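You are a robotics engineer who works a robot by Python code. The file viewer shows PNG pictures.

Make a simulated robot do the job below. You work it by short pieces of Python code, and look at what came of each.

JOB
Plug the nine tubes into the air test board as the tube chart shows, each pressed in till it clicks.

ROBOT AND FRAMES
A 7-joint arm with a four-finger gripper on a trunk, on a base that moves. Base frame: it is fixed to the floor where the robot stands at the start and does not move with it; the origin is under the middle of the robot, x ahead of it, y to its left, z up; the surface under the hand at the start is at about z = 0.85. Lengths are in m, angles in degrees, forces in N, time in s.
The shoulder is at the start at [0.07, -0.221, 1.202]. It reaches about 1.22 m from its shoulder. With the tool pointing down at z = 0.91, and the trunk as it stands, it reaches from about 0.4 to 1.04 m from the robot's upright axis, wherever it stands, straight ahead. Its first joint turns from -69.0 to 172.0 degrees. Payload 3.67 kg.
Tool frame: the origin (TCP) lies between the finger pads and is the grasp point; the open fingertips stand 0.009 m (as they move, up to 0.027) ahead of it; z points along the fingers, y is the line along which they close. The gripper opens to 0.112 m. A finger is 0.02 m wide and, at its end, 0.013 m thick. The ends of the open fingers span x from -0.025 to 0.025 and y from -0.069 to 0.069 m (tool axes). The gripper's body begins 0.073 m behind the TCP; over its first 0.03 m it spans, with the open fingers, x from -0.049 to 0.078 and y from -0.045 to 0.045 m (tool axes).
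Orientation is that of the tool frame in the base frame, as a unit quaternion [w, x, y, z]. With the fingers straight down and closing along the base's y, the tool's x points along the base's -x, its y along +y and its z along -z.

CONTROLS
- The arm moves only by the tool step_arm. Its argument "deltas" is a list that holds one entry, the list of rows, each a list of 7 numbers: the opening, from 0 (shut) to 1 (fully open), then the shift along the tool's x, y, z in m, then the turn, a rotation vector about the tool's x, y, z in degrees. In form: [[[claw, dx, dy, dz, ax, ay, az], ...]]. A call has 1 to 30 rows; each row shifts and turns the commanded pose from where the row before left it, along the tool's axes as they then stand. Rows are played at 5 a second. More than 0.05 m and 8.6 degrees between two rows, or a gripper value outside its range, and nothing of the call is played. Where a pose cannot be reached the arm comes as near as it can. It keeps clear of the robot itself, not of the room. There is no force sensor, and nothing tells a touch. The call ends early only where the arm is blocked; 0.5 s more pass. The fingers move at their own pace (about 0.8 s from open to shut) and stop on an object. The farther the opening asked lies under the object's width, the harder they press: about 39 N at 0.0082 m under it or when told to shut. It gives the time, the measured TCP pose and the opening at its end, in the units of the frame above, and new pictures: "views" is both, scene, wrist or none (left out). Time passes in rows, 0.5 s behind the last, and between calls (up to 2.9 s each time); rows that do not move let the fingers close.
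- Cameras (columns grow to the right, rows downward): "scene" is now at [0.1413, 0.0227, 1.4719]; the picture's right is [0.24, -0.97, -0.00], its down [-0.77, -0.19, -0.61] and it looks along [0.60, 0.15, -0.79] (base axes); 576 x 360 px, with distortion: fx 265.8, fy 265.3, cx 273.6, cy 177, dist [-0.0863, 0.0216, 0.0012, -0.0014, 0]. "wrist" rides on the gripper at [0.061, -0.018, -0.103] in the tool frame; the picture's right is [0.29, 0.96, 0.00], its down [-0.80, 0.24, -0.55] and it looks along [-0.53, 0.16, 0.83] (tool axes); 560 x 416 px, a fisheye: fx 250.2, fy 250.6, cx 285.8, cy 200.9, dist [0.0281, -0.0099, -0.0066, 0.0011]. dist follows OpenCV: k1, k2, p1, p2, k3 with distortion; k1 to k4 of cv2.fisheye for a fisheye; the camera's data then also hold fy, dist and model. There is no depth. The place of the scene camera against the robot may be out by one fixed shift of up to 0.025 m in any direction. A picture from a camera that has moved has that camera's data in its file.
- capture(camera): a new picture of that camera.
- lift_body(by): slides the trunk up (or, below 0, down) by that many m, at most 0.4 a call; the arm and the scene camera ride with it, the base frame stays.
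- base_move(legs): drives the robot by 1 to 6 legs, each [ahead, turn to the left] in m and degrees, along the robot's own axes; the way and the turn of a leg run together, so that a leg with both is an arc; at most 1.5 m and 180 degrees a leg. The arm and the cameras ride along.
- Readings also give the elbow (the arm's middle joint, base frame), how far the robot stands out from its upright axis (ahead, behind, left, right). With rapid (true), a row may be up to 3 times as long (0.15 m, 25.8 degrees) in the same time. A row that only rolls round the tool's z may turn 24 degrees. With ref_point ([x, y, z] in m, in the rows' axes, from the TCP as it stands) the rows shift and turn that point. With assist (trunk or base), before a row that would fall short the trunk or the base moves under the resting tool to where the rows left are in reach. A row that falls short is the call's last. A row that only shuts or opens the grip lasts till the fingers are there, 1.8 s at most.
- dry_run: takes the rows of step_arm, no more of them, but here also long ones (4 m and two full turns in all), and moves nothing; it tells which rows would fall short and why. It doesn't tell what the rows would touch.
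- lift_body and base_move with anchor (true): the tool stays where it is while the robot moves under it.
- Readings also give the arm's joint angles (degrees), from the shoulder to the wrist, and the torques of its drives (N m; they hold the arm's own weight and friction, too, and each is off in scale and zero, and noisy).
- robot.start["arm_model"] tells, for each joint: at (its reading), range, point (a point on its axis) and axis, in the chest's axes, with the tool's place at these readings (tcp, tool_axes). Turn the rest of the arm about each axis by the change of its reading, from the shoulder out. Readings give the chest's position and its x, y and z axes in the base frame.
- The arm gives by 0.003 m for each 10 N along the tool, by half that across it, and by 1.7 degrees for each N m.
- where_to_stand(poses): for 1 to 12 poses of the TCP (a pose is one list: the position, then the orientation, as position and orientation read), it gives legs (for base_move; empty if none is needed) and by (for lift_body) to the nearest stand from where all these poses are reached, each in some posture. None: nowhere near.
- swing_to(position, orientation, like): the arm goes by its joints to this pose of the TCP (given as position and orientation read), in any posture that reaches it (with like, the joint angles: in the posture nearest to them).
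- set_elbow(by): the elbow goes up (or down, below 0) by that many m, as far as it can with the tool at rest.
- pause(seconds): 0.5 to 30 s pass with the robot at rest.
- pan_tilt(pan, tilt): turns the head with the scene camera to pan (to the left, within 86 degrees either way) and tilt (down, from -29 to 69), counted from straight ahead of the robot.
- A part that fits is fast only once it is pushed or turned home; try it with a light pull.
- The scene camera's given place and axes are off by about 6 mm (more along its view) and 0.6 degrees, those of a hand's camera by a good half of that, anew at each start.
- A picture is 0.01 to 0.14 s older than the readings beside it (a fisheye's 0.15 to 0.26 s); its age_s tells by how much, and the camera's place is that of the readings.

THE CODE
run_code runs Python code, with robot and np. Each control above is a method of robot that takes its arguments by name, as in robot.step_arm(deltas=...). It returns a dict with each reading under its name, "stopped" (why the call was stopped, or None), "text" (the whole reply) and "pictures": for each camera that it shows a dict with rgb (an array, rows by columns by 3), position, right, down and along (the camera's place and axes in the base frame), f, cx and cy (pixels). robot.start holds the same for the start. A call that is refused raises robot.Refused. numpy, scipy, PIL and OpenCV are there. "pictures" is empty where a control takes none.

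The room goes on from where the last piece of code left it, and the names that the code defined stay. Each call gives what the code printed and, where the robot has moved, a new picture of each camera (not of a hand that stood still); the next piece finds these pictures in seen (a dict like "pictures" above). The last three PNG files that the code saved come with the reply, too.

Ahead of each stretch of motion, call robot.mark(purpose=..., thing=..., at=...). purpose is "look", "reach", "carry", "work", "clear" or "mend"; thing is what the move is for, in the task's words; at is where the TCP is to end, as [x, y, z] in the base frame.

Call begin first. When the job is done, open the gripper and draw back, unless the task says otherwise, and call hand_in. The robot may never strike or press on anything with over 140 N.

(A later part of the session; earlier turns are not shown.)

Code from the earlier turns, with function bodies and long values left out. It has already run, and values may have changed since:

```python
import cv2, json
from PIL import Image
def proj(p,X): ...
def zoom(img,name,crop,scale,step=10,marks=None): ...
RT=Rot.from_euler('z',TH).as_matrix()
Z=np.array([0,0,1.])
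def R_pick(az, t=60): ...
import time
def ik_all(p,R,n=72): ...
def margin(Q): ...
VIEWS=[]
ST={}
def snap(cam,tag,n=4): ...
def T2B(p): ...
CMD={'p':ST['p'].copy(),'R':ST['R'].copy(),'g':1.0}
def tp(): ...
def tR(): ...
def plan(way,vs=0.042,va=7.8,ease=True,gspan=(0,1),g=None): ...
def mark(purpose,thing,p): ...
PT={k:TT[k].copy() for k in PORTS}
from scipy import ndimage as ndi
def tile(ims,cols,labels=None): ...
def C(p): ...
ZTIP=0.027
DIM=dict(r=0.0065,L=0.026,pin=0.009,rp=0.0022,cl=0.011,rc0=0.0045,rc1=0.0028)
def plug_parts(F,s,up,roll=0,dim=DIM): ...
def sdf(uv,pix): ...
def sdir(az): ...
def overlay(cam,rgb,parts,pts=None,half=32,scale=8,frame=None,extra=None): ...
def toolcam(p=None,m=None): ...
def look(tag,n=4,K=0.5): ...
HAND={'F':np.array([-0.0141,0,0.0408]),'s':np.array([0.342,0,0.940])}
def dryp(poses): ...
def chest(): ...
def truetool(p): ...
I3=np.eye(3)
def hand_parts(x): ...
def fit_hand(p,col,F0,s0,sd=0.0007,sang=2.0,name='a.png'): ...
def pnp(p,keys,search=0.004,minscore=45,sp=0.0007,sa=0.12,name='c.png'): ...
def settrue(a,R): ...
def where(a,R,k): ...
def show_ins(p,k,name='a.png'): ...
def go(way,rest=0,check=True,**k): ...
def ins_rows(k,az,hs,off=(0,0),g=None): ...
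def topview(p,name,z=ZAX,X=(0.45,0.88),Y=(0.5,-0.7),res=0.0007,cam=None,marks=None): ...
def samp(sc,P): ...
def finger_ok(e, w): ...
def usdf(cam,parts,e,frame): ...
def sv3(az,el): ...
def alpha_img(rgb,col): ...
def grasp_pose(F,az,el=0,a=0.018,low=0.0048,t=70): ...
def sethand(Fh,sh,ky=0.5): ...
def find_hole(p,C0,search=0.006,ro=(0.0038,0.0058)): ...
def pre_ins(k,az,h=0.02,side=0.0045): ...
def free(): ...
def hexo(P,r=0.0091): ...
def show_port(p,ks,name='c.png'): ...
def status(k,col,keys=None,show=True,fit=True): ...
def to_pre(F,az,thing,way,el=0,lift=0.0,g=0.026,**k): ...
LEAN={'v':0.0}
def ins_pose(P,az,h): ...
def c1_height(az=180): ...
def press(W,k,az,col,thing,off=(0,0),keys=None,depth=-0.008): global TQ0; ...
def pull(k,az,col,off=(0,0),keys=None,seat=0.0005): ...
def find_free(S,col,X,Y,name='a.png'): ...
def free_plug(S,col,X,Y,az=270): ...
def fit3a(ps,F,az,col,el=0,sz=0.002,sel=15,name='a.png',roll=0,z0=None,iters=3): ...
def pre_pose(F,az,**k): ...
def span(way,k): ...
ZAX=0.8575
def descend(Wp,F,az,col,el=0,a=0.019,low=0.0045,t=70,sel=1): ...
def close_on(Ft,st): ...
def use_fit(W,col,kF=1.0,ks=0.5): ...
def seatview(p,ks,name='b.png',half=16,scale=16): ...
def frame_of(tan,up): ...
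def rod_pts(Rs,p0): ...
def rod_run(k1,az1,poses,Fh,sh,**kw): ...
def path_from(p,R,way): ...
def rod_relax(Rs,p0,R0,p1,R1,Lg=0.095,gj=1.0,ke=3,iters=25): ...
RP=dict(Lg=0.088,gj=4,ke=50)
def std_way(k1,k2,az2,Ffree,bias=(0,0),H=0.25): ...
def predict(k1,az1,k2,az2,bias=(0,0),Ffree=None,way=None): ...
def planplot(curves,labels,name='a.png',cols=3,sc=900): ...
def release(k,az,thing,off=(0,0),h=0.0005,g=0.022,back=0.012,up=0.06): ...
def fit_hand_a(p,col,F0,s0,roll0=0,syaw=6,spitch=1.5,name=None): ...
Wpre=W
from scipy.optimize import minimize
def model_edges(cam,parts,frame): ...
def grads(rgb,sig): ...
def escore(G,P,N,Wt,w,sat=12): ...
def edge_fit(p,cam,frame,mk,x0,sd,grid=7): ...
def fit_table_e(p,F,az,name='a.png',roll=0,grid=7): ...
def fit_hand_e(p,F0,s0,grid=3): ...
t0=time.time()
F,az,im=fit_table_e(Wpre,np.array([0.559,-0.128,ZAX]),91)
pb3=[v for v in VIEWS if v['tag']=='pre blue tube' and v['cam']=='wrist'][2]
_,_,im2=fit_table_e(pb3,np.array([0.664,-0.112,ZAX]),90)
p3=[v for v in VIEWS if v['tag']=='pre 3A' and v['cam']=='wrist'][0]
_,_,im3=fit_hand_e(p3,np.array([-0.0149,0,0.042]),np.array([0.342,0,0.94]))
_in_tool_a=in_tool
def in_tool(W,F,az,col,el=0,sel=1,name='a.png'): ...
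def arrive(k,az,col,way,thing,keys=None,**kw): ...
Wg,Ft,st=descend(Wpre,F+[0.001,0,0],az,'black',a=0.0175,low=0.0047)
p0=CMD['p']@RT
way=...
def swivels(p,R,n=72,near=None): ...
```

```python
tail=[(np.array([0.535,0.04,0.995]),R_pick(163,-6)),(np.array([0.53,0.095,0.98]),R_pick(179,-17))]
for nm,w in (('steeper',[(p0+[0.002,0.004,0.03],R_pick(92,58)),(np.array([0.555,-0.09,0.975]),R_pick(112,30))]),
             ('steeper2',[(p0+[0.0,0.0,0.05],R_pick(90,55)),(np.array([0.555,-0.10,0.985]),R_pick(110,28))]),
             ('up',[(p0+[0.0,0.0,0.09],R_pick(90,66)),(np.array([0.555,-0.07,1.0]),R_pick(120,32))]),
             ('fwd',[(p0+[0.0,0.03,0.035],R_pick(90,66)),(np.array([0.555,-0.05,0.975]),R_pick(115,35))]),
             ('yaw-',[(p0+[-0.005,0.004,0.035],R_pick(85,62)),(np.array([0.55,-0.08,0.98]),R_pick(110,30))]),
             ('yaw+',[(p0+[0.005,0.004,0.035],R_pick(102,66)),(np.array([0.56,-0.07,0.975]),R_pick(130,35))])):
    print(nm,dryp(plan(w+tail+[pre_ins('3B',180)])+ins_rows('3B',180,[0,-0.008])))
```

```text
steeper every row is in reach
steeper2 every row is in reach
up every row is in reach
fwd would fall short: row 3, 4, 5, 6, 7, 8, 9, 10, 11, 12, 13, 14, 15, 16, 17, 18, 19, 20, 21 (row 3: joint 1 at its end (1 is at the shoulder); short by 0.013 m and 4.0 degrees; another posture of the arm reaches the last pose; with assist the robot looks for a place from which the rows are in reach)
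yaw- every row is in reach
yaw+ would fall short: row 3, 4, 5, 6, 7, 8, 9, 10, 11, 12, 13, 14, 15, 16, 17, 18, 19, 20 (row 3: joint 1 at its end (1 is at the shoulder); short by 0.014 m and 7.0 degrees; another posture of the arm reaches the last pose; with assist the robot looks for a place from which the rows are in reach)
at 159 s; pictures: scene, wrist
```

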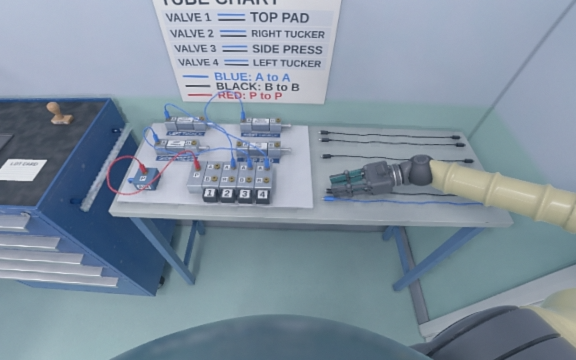

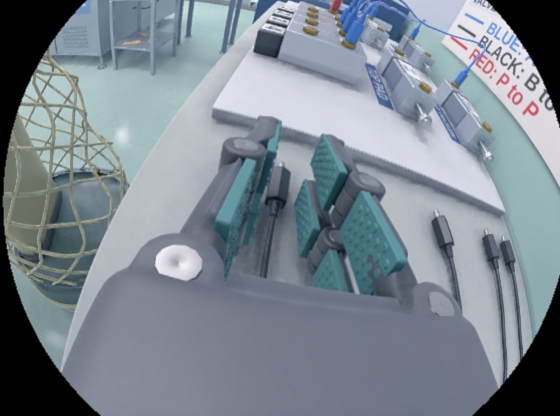

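```python
close_on(Ft,st); p0=CMD['p']@RT
W,S=arrive('3B',180,'black',[(p0+[0.0,0.0,0.05],R_pick(90,55)),(np.array([0.555,-0.10,0.985]),R_pick(110,28))]+tail,'black tube',side=0.002)
```

```text
t 159.7 rows 1 tcp [ 0.5613 -0.1635  0.8858] err mm [ 1.4 -0.6  0.3] deg [-0.2   0.03  0.31] w 0.0154 q [162.1, 97.8, -11.0, 116.3, -26.6, -40.1, 79.6] chest z 1.2398  
t 164.7 rows 21 tcp [0.5296 0.0995 0.9648] err mm [ 0.  -0.4  0.3] deg [-0.01  0.03 -0.19] w 0.0154 q [132.0, 16.9, 33.9, 131.2, -102.7, -44.5, 124.3] chest z 1.2395  
  mean tcp [0.5306 0.0994 0.964 ] err [ 1.  -0.6 -0.5] [-0.04  0.08 -0.15]
  pnp ['1B', '4B'] d [-0.4  1.  -0.2] [-0.04  0.    0.06] max 0.03
  pin off 3B: [ 0.5 -1.6] mm, face height 19.3 mm, lean [-1.1 -0.1] deg
  in hand(e) F [-0.0147 -0.0003  0.0428] pitch,yaw,roll [20.3  0.7  1. ] tip [-0.0116 -0.0002  0.0513] score 63.3
at 165 s; pictures: scene, wrist, a.png, c.png, sc.png
```

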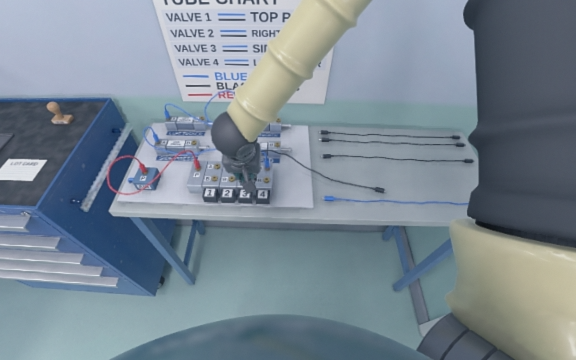

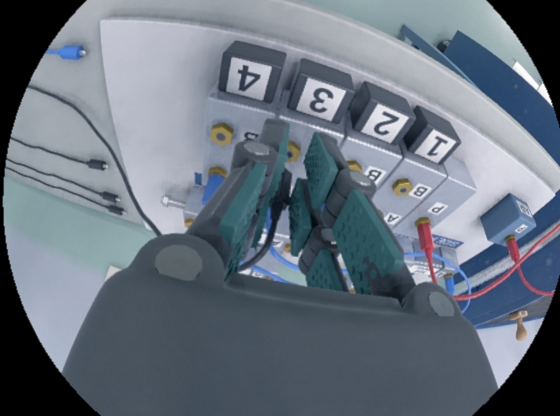

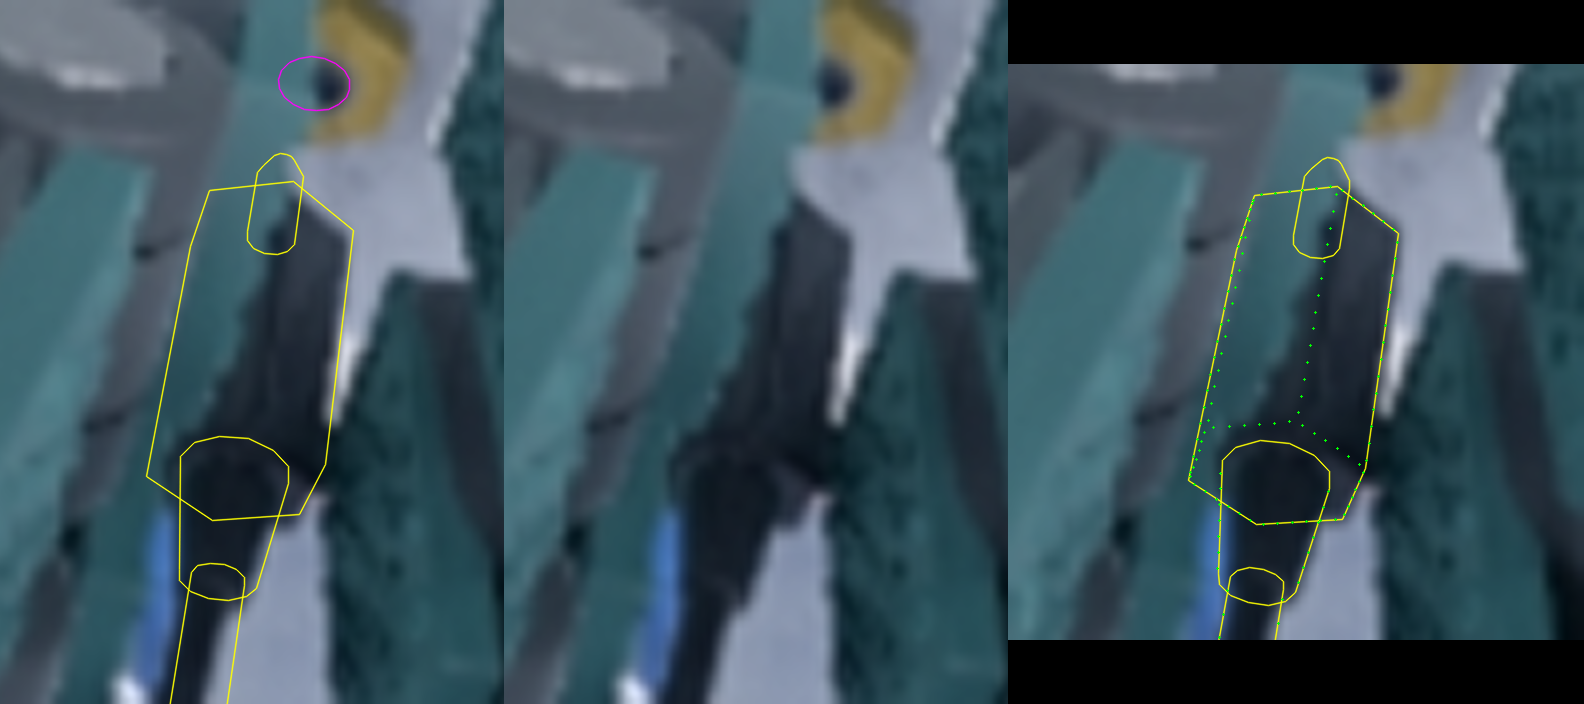

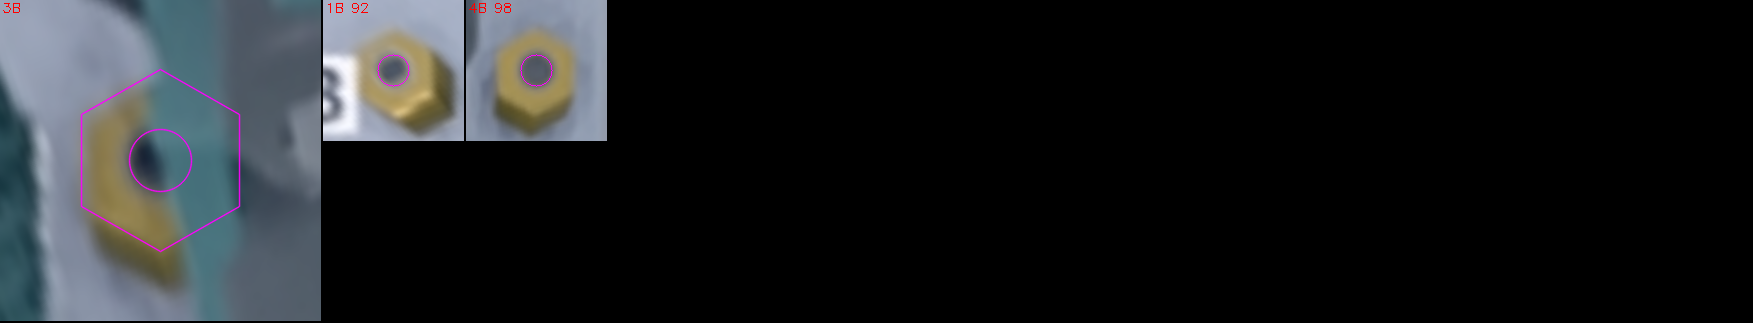

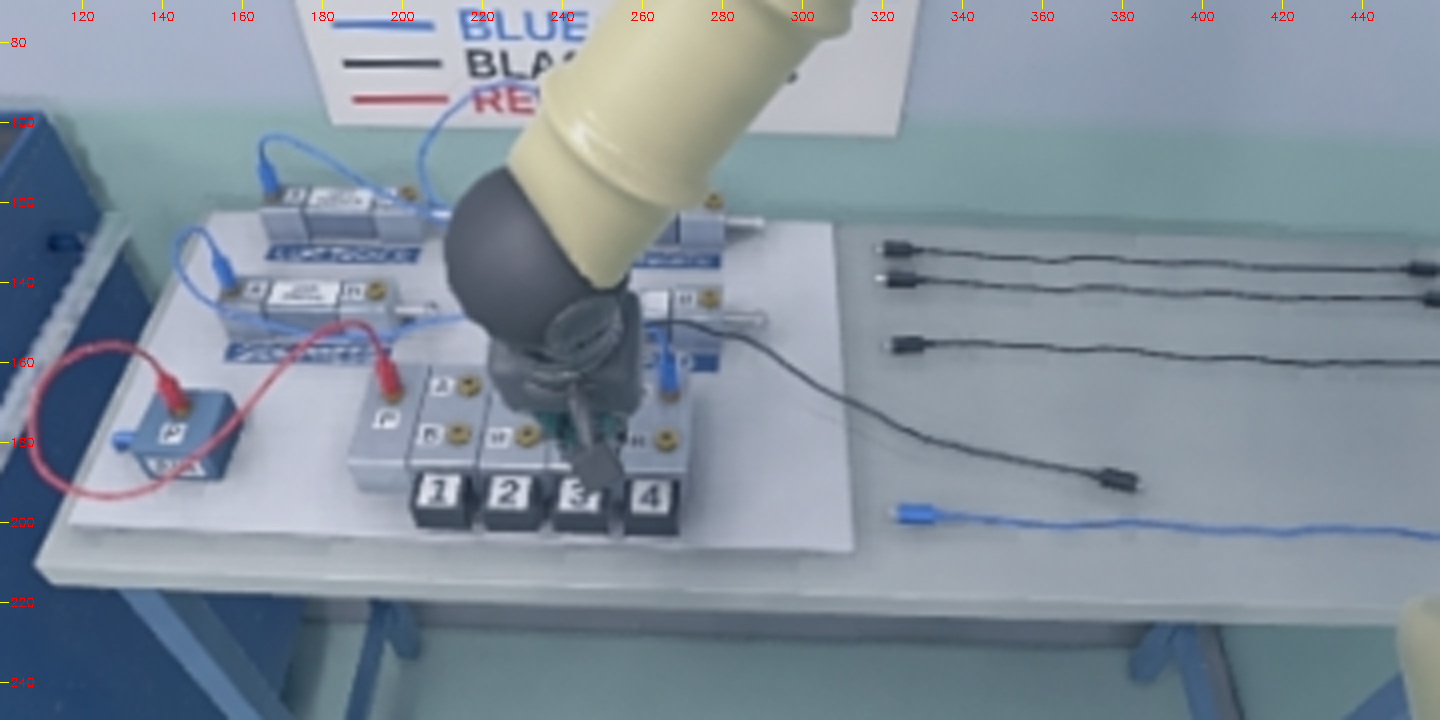

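```python
def take_fit(W,kF=0.9,ks=0.4):
    Fh,sh=W['fit']; s=HAND['s']+ks*(sh-HAND['s']); HAND['F']=HAND['F']+kF*(Fh-HAND['F']); HAND['s']=s/np.linalg.norm(s)
def plug_in(W,k,az,col,keys=None,off=(0,0)):
    settrue(*truetool(W)); t=dryp(ins_rows(k,az,[0.015,0.008,-0.008],off)); assert t=='every row is in reach',t
    d=press(W,k,az,col,col+' tube',keys=keys,off=off)
    if d[2]<3: d=pull(k,az,col,seat=max(d[2],0.3)*1e-3,keys=keys,off=off); Image.open('a.png').save('b.png')
    return d
take_fit(W); d=plug_in(W,'3B',180,'black')
S=snap('scene','3B in')
F,az=free_plug(S,'black',(0.535,0.61),(-0.24,-0.38),az=262)
```

```text
t 167.1 rows 11 tcp [0.5272 0.1024 0.9444] err mm [-1.6  0.1  8.6] deg [-0.44 -1.33 -0.14] w 0.0154 q [129.7, 15.3, 33.4, 131.0, -107.2, -45.6, 128.9] chest z 1.241  
  mean tcp [0.5281 0.102  0.9435] err [-0.8 -0.3  7.7] [-0.36 -1.37 -0.17]
  pnp ['1B', '4B'] d [-0.3  0.2  0.5] [-0.04 -0.    0.05] max 0.02
  >> face off 3B: [-0.2 -0.4  0.9] mm  force 19.7
t 168.2 rows 5 tcp [0.5297 0.1015 0.9442] err mm [ 0.8 -0.8 -4. ] deg [-0.14  0.5   0.08] w 0.0154 q [130.2, 16.0, 33.3, 130.6, -104.5, -44.2, 125.9] chest z 1.24  
  mean tcp [0.5297 0.1019 0.9443] err [ 0.9 -0.4 -4. ] [-0.12  0.45  0.02]
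  pnp ['1B', '4B'] d [-0.6  0.   1.1] [-0.02 -0.01  0.04] max 0.01
  >> face off 3B: [ 0.1 -0.4  1.3] mm  force -10.7
  plug black [ 0.564  -0.2998  0.8575] az,el,roll [255.6  -0.   -0.3] rms 0.117
at 168 s; pictures: scene, wrist, b.png, a.png
```

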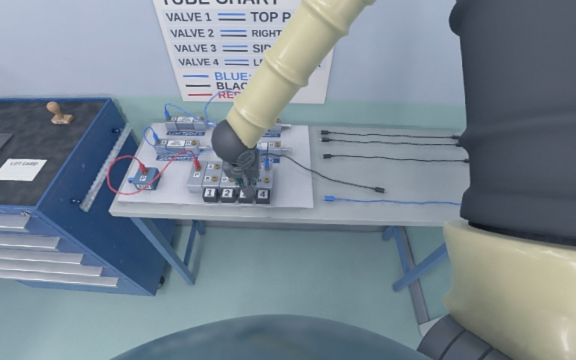

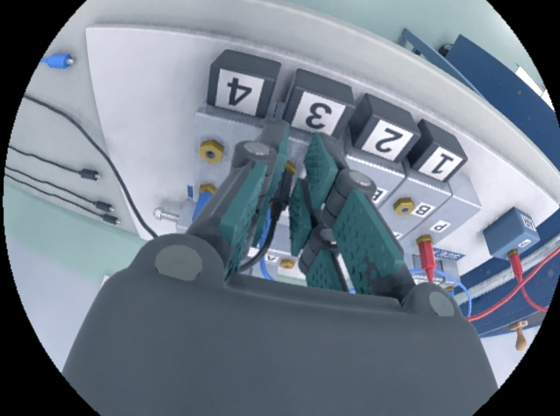

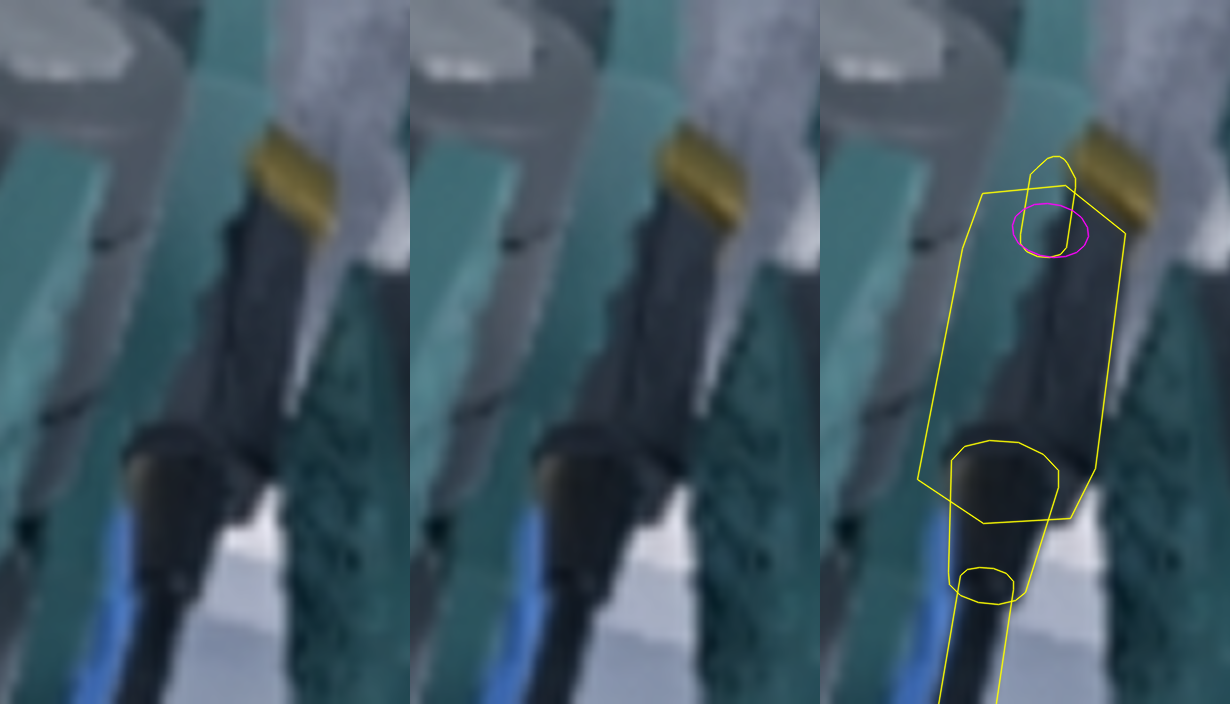

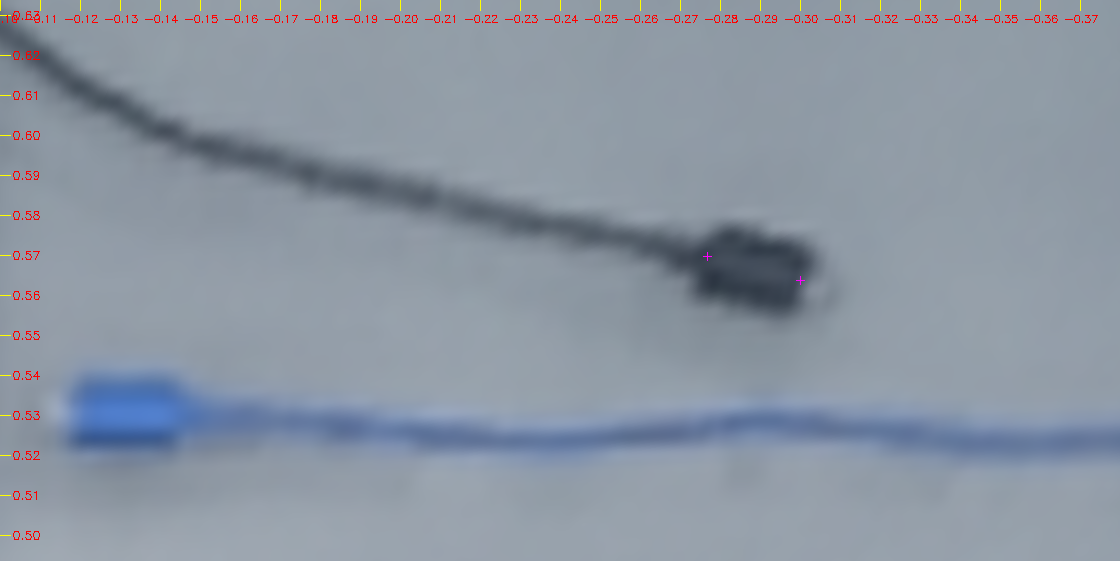

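```python
import inspect
S=snap('scene','ctx',6)
Image.fromarray(cv2.resize(S['rgb'],None,fx=2.6,fy=2.6,interpolation=cv2.INTER_CUBIC)).save('sc.png')
topview(S,'a.png',X=(0.45,0.9),Y=(0.1,-0.7),res=0.0006)
Wn=snap('wrist','ctx',4); Image.fromarray(cv2.resize(Wn['rgb'],None,fx=2,fy=2,interpolation=cv2.INTER_CUBIC)).save('b.png')
print(ST['r']['joint angles'])
```

```text
[130.2, 16.0, 33.3, 130.6, -104.5, -44.2, 125.9]
at 168 s; pictures: sc.png, a.png, b.png
```

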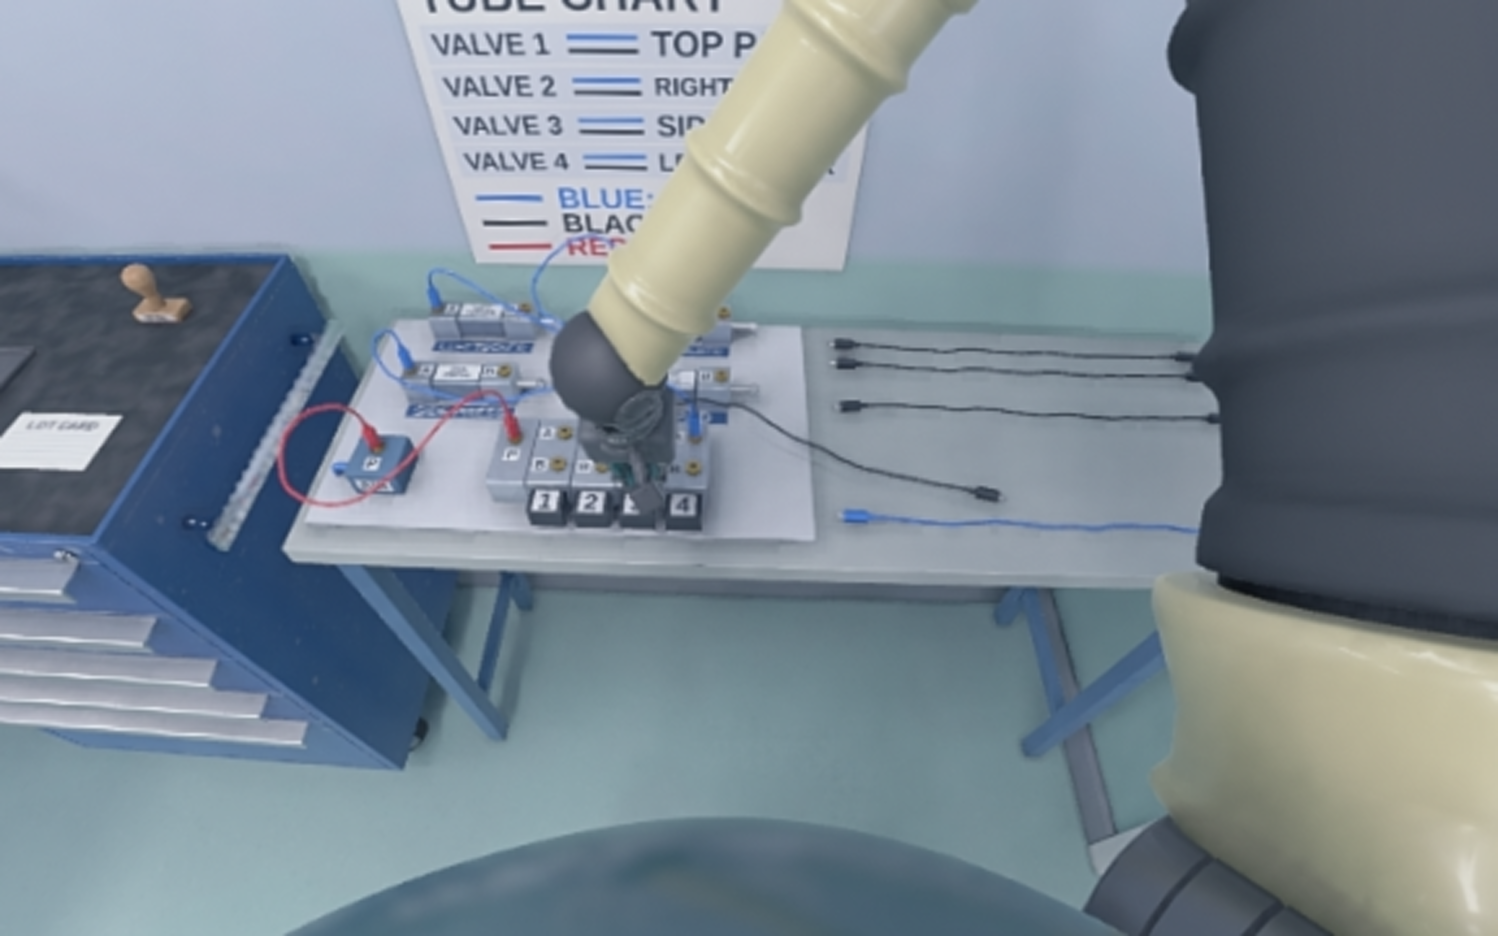

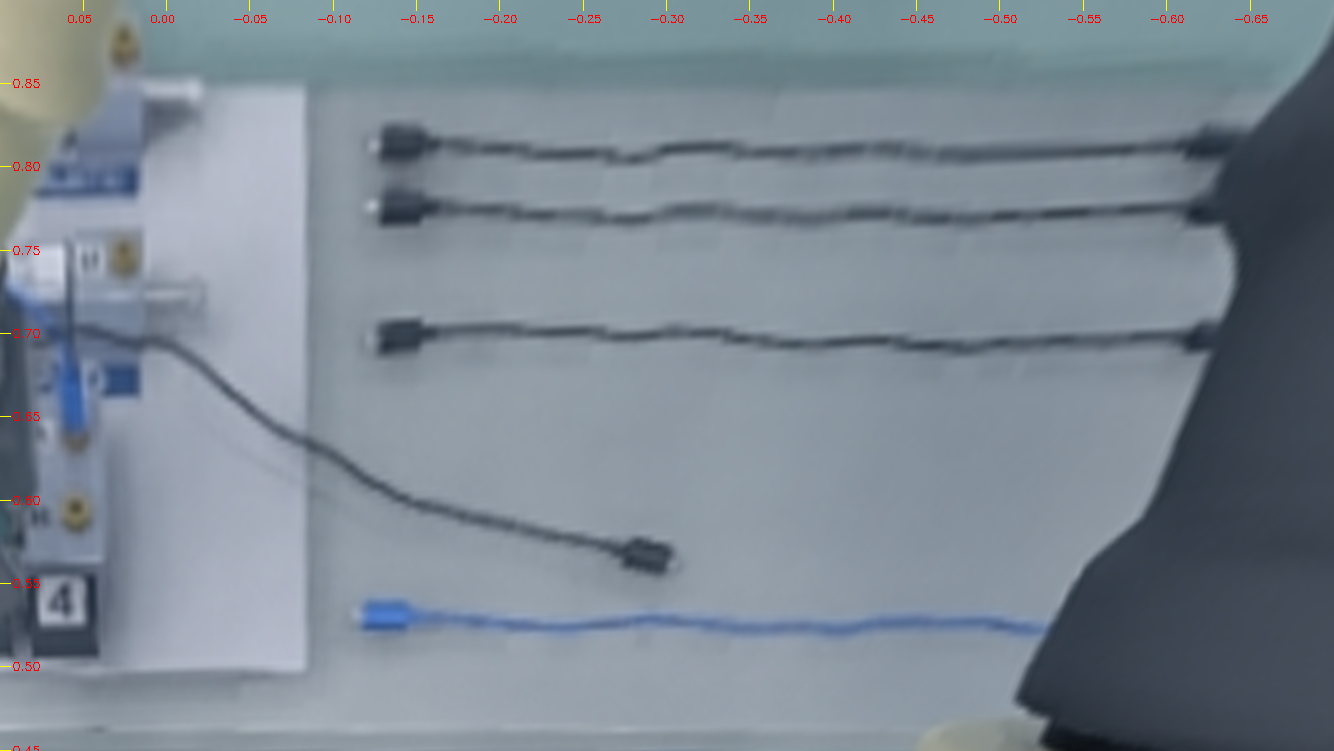

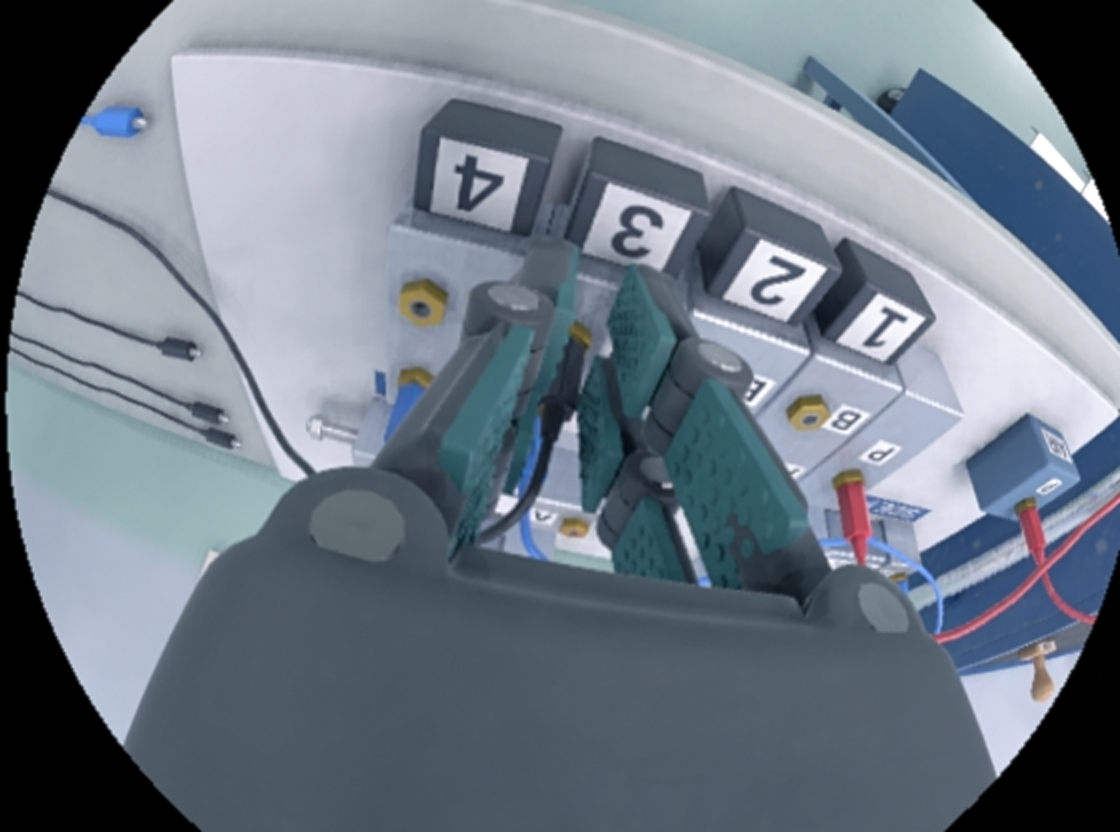

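```python
F=F+np.array([0.002,-0.002,0]); az=257
w0=release('3B',180,'black tube',h=0.001,back=0.012,up=0.06)
print(w0[0])
way=[w0,(np.array([0.53,0.075,1.035]),R_pick(188,-9)),(np.array([0.555,-0.06,1.05]),R_pick(225,24)),(np.array([F[0]+0.005,F[1]+0.1,0.98]),R_pick(az-8,55))]
W,S=to_pre(F,az,'black tube',way,t=66,a=0.018,low=0.0046)
F,az,im=fit_table_e(W,F,az)
Image.fromarray(cv2.resize(W['rgb'],None,fx=2,fy=2,interpolation=cv2.INTER_CUBIC)).save('b.png')
zoom(S['rgb'],'sc.png',(100,70,460,250),4,20)
```

```text
t 169.0 rows 1 tcp [0.5278 0.0999 0.945 ] err mm [-1.1 -2.4  0.2] deg [-0.14  0.01  0.11] w 0.0214 q [130.0, 15.8, 33.3, 130.8, -105.5, -44.5, 126.8] chest z 1.2402  
[0.49600554 0.10014505 1.00164156]
t 173.3 rows 20 tcp [ 0.5826 -0.2428  0.9155] err mm [1.2 1.1 0.6] deg [-0.13  0.02  0.03] w 0.0253 q [116.2, 29.5, 20.4, 112.5, -78.7, -97.5, 2.6] chest z 1.2398  
  mean tcp [ 0.5834 -0.2427  0.9146] err [ 2.   1.2 -0.3] [-0.17 -0.01 -0.05]
  plug(e) [ 0.567  -0.3021] az,roll [256.1  -0.6] score 83.7
at 173 s; pictures: scene, wrist, a.png, b.png, sc.png
```

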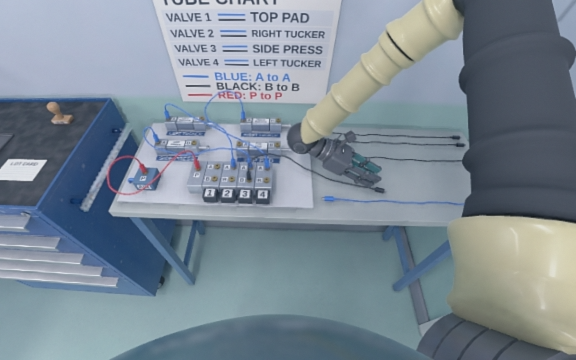

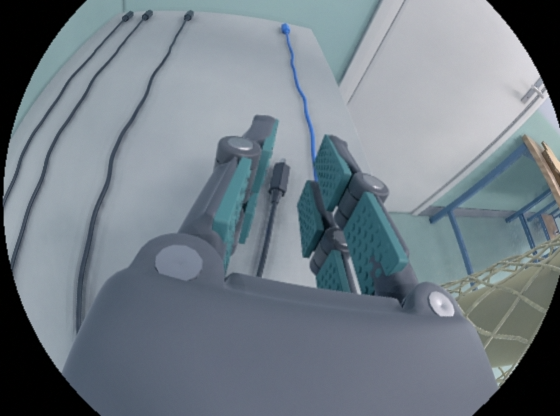

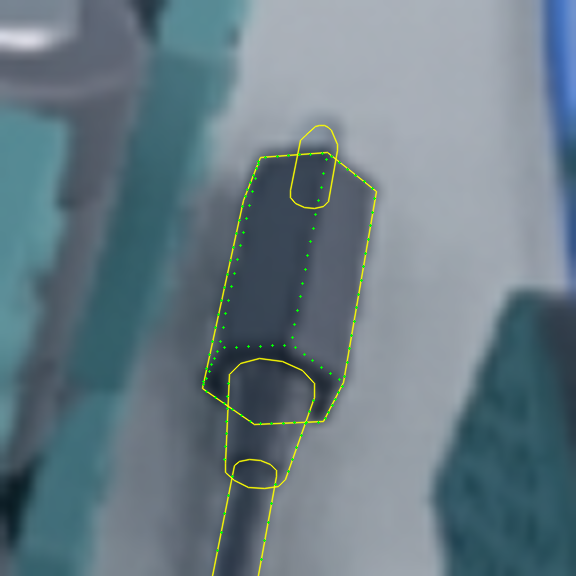

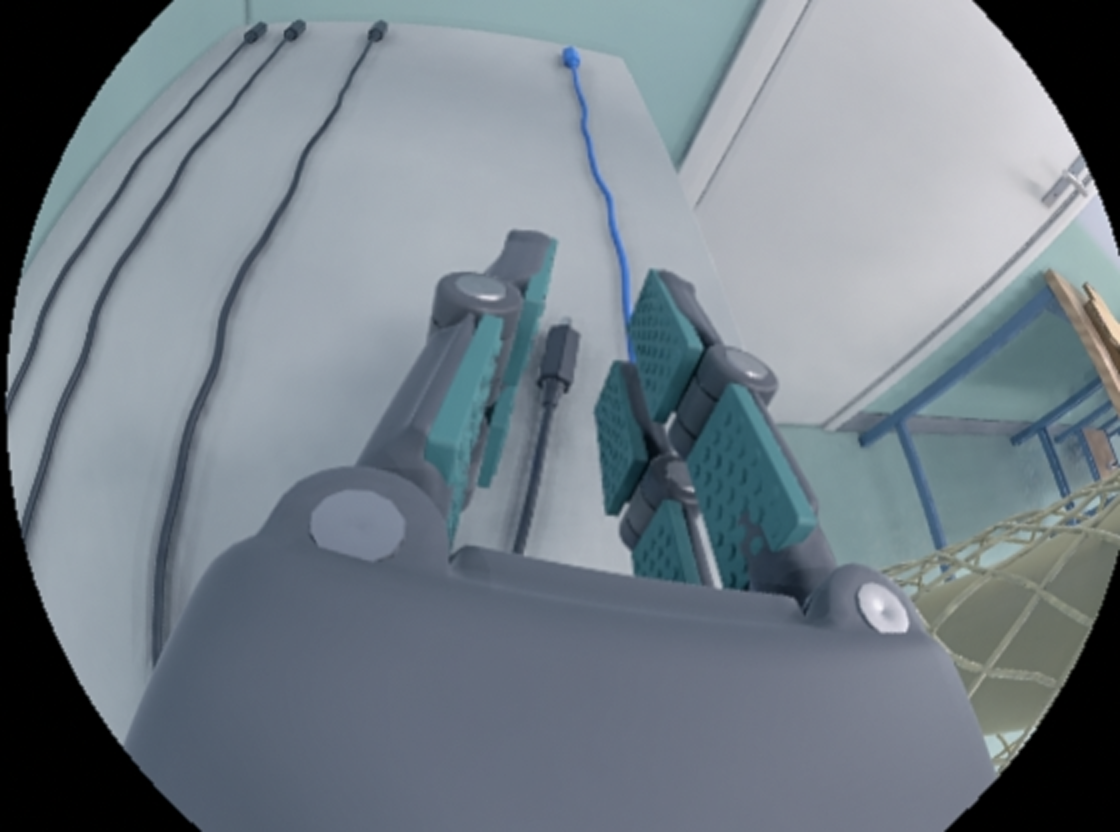

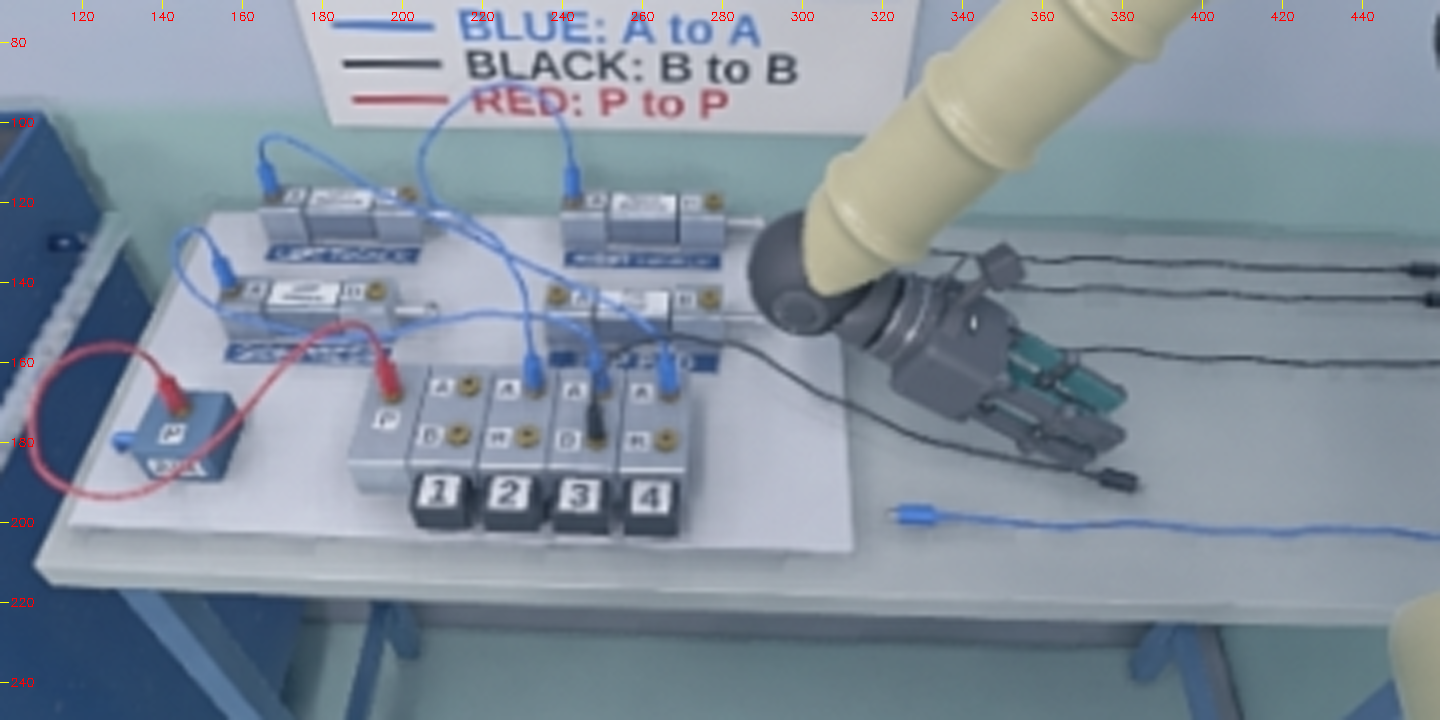

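```python
Wg,Ft,st=descend(W,F,az,'black',a=0.0185,low=0.0046,t=66)
Image.fromarray(cv2.resize(Wg['rgb'][100:300,180:400],None,fx=4,fy=4,interpolation=cv2.INTER_CUBIC)).save('b.png')
```

```text
t 174.6 rows 6 tcp [ 0.5756 -0.2711  0.8872] err mm [ 0.7 -1.   0.5] deg [-0.1  -0.02  0.29] w 0.0216 q [114.4, 31.1, 18.3, 112.5, -81.1, -95.3, 3.4] chest z 1.2395  
  mean tcp [ 0.5766 -0.2713  0.8872] err [ 1.6 -1.2  0.4] [-0.11 -0.01  0.31]
  plug(e) [ 0.5662 -0.3027] az,roll [255.7   1.3] score 81.7
  F in tool [-0.0133  0.0018  0.0427] s [0.405 0.013 0.914] C0 z 0.8531
at 175 s; pictures: scene, wrist, g.png, b.png
```

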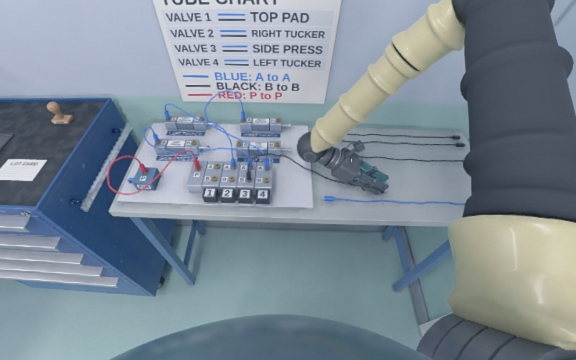

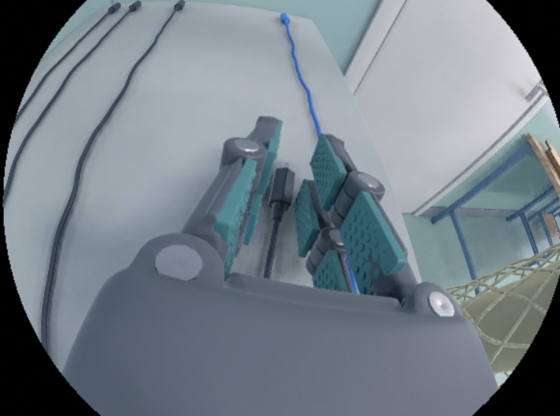

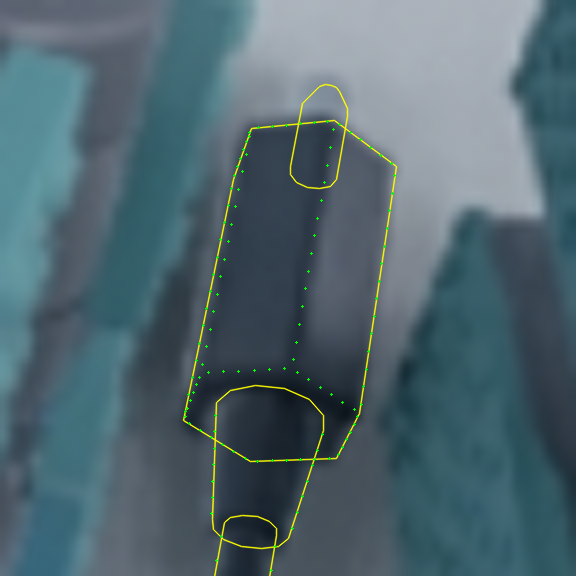

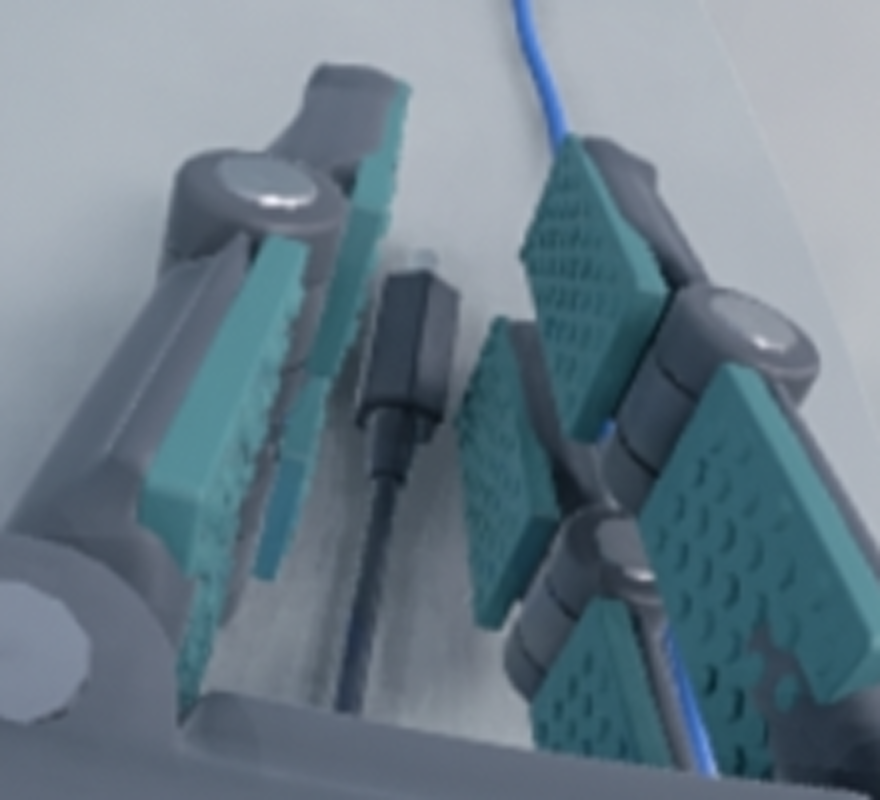

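```python
close_on(Ft,st); p0=CMD['p']@RT; LEAN['v']=1.0
def waySB(az2,xm=0.635):
    return [(p0+np.array([0,0.012,0.035]),R_pick(256,58)),(np.array([0.60,-0.15,1.06]),R_pick(246,30)),(np.array([xm-0.02,0.07,1.18]),R_pick(0.5*(246+az2)+8,-3)),
            (PT['SB']+np.array([-0.02,-0.03,0.20])+0.02*sdir(az2),R_pick(az2+8,-20)),(PT['SB']+np.array([0,0,0.11])+0.028*sdir(az2),R_pick(az2,-23))]
cur=[];lab=[]
for az2 in [130,160,190,220]:
    way=waySB(az2)
    o=rod_run('3B',180,path_from(p0,RT.T@CMD['R'],way+[ins_pose(PT['SB'],az2,0)]),HAND['F'],HAND['s'],**RP)
    cur.append([(o[-1],(0,0,0)),(o[len(o)//2],(200,150,150)),(o[3*len(o)//4],(150,150,220))]); lab.append('az2 %d'%az2)
    print(az2,dryp(plan(way+[pre_ins('SB',az2)])), span(way,'3B').max())
planplot(cur,lab,cols=2)
```

```text
t 175.2 rows 1 tcp [ 0.5737 -0.2701  0.8881] err mm [-1.2 -0.1  1.4] deg [-0.1  -0.02  0.29] w 0.0151 q [114.5, 31.1, 18.3, 112.6, -81.2, -95.2, 3.4] chest z 1.2395  
130 every row is in reach 0.371
160 every row is in reach 0.371
190 every row is in reach 0.371
220 every row is in reach 0.371
at 175 s; pictures: scene, wrist, a.png
```

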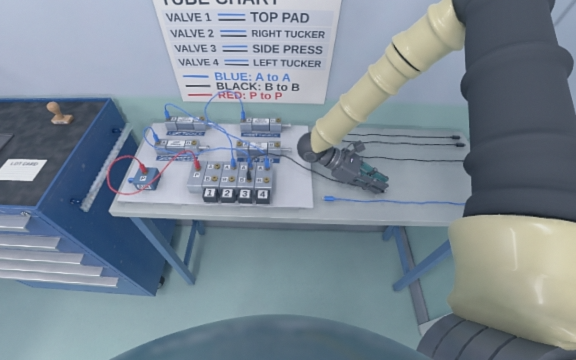

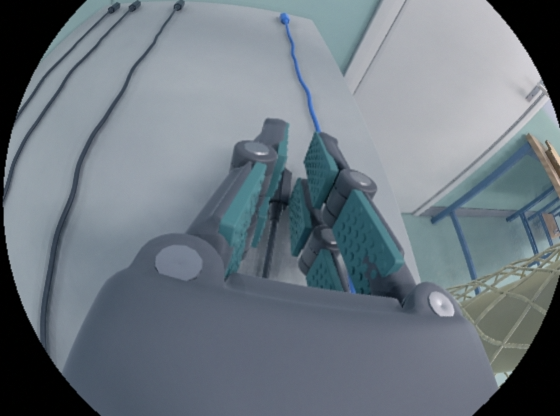

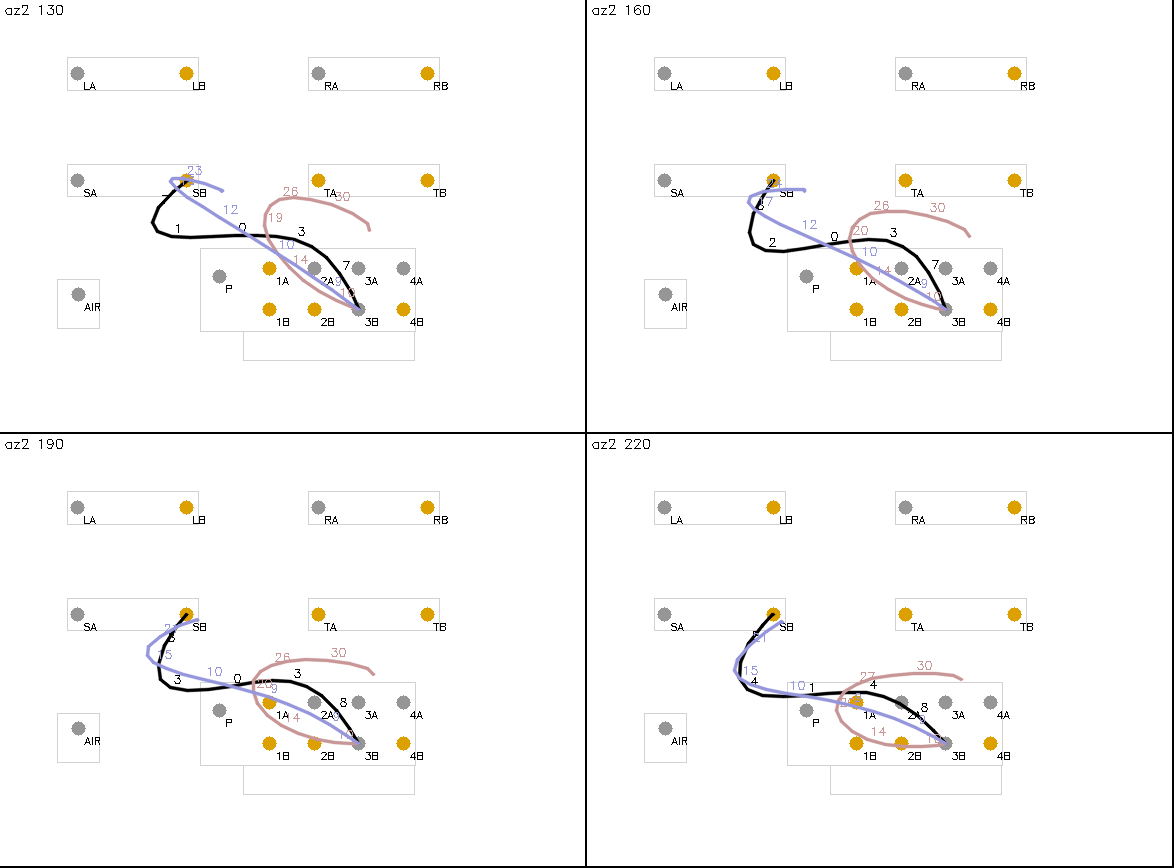

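```python
def waySB(az2,b=0.04):
    return [(p0+np.array([0.002,0.012,0.035]),R_pick(256,58)),(np.array([0.63,-0.15,1.06]),R_pick(246,30)),(np.array([0.68+b*0.5,0.05,1.16]),R_pick(0.5*(246+az2)+8,-3)),
            (PT['SB']+np.array([b,-0.07,0.19])+0.02*sdir(az2),R_pick(az2+10,-20)),(PT['SB']+np.array([b*0.35,-0.008,0.115])+0.028*sdir(az2),R_pick(az2,-23))]
cur=[];lab=[]
for az2,b in [(140,0.02),(140,0.05),(160,0.02),(160,0.05)]:
    way=waySB(az2,b)
    o=rod_run('3B',180,path_from(p0,RT.T@CMD['R'],way+[ins_pose(PT['SB'],az2,0)]),HAND['F'],HAND['s'],**RP); n=len(o)
    cur.append([(o[-1],(0,0,0)),(o[int(n*0.55)],(200,150,150)),(o[int(n*0.7)],(150,150,220)),(o[int(n*0.8)],(0,160,0)),(o[int(n*0.87)],(200,0,200))]); lab.append('az2 %d b %.2f'%(az2,b))
    print(az2,dryp(plan(way+[pre_ins('SB',az2)])), span(way,'3B').max(), n)
planplot(cur,lab,cols=2,sc=1100)
```

```text
140 every row is in reach 0.371 27
140 every row is in reach 0.371 28
160 every row is in reach 0.371 25
160 every row is in reach 0.371 25
at 175 s; pictures: scene, wrist, a.png
```

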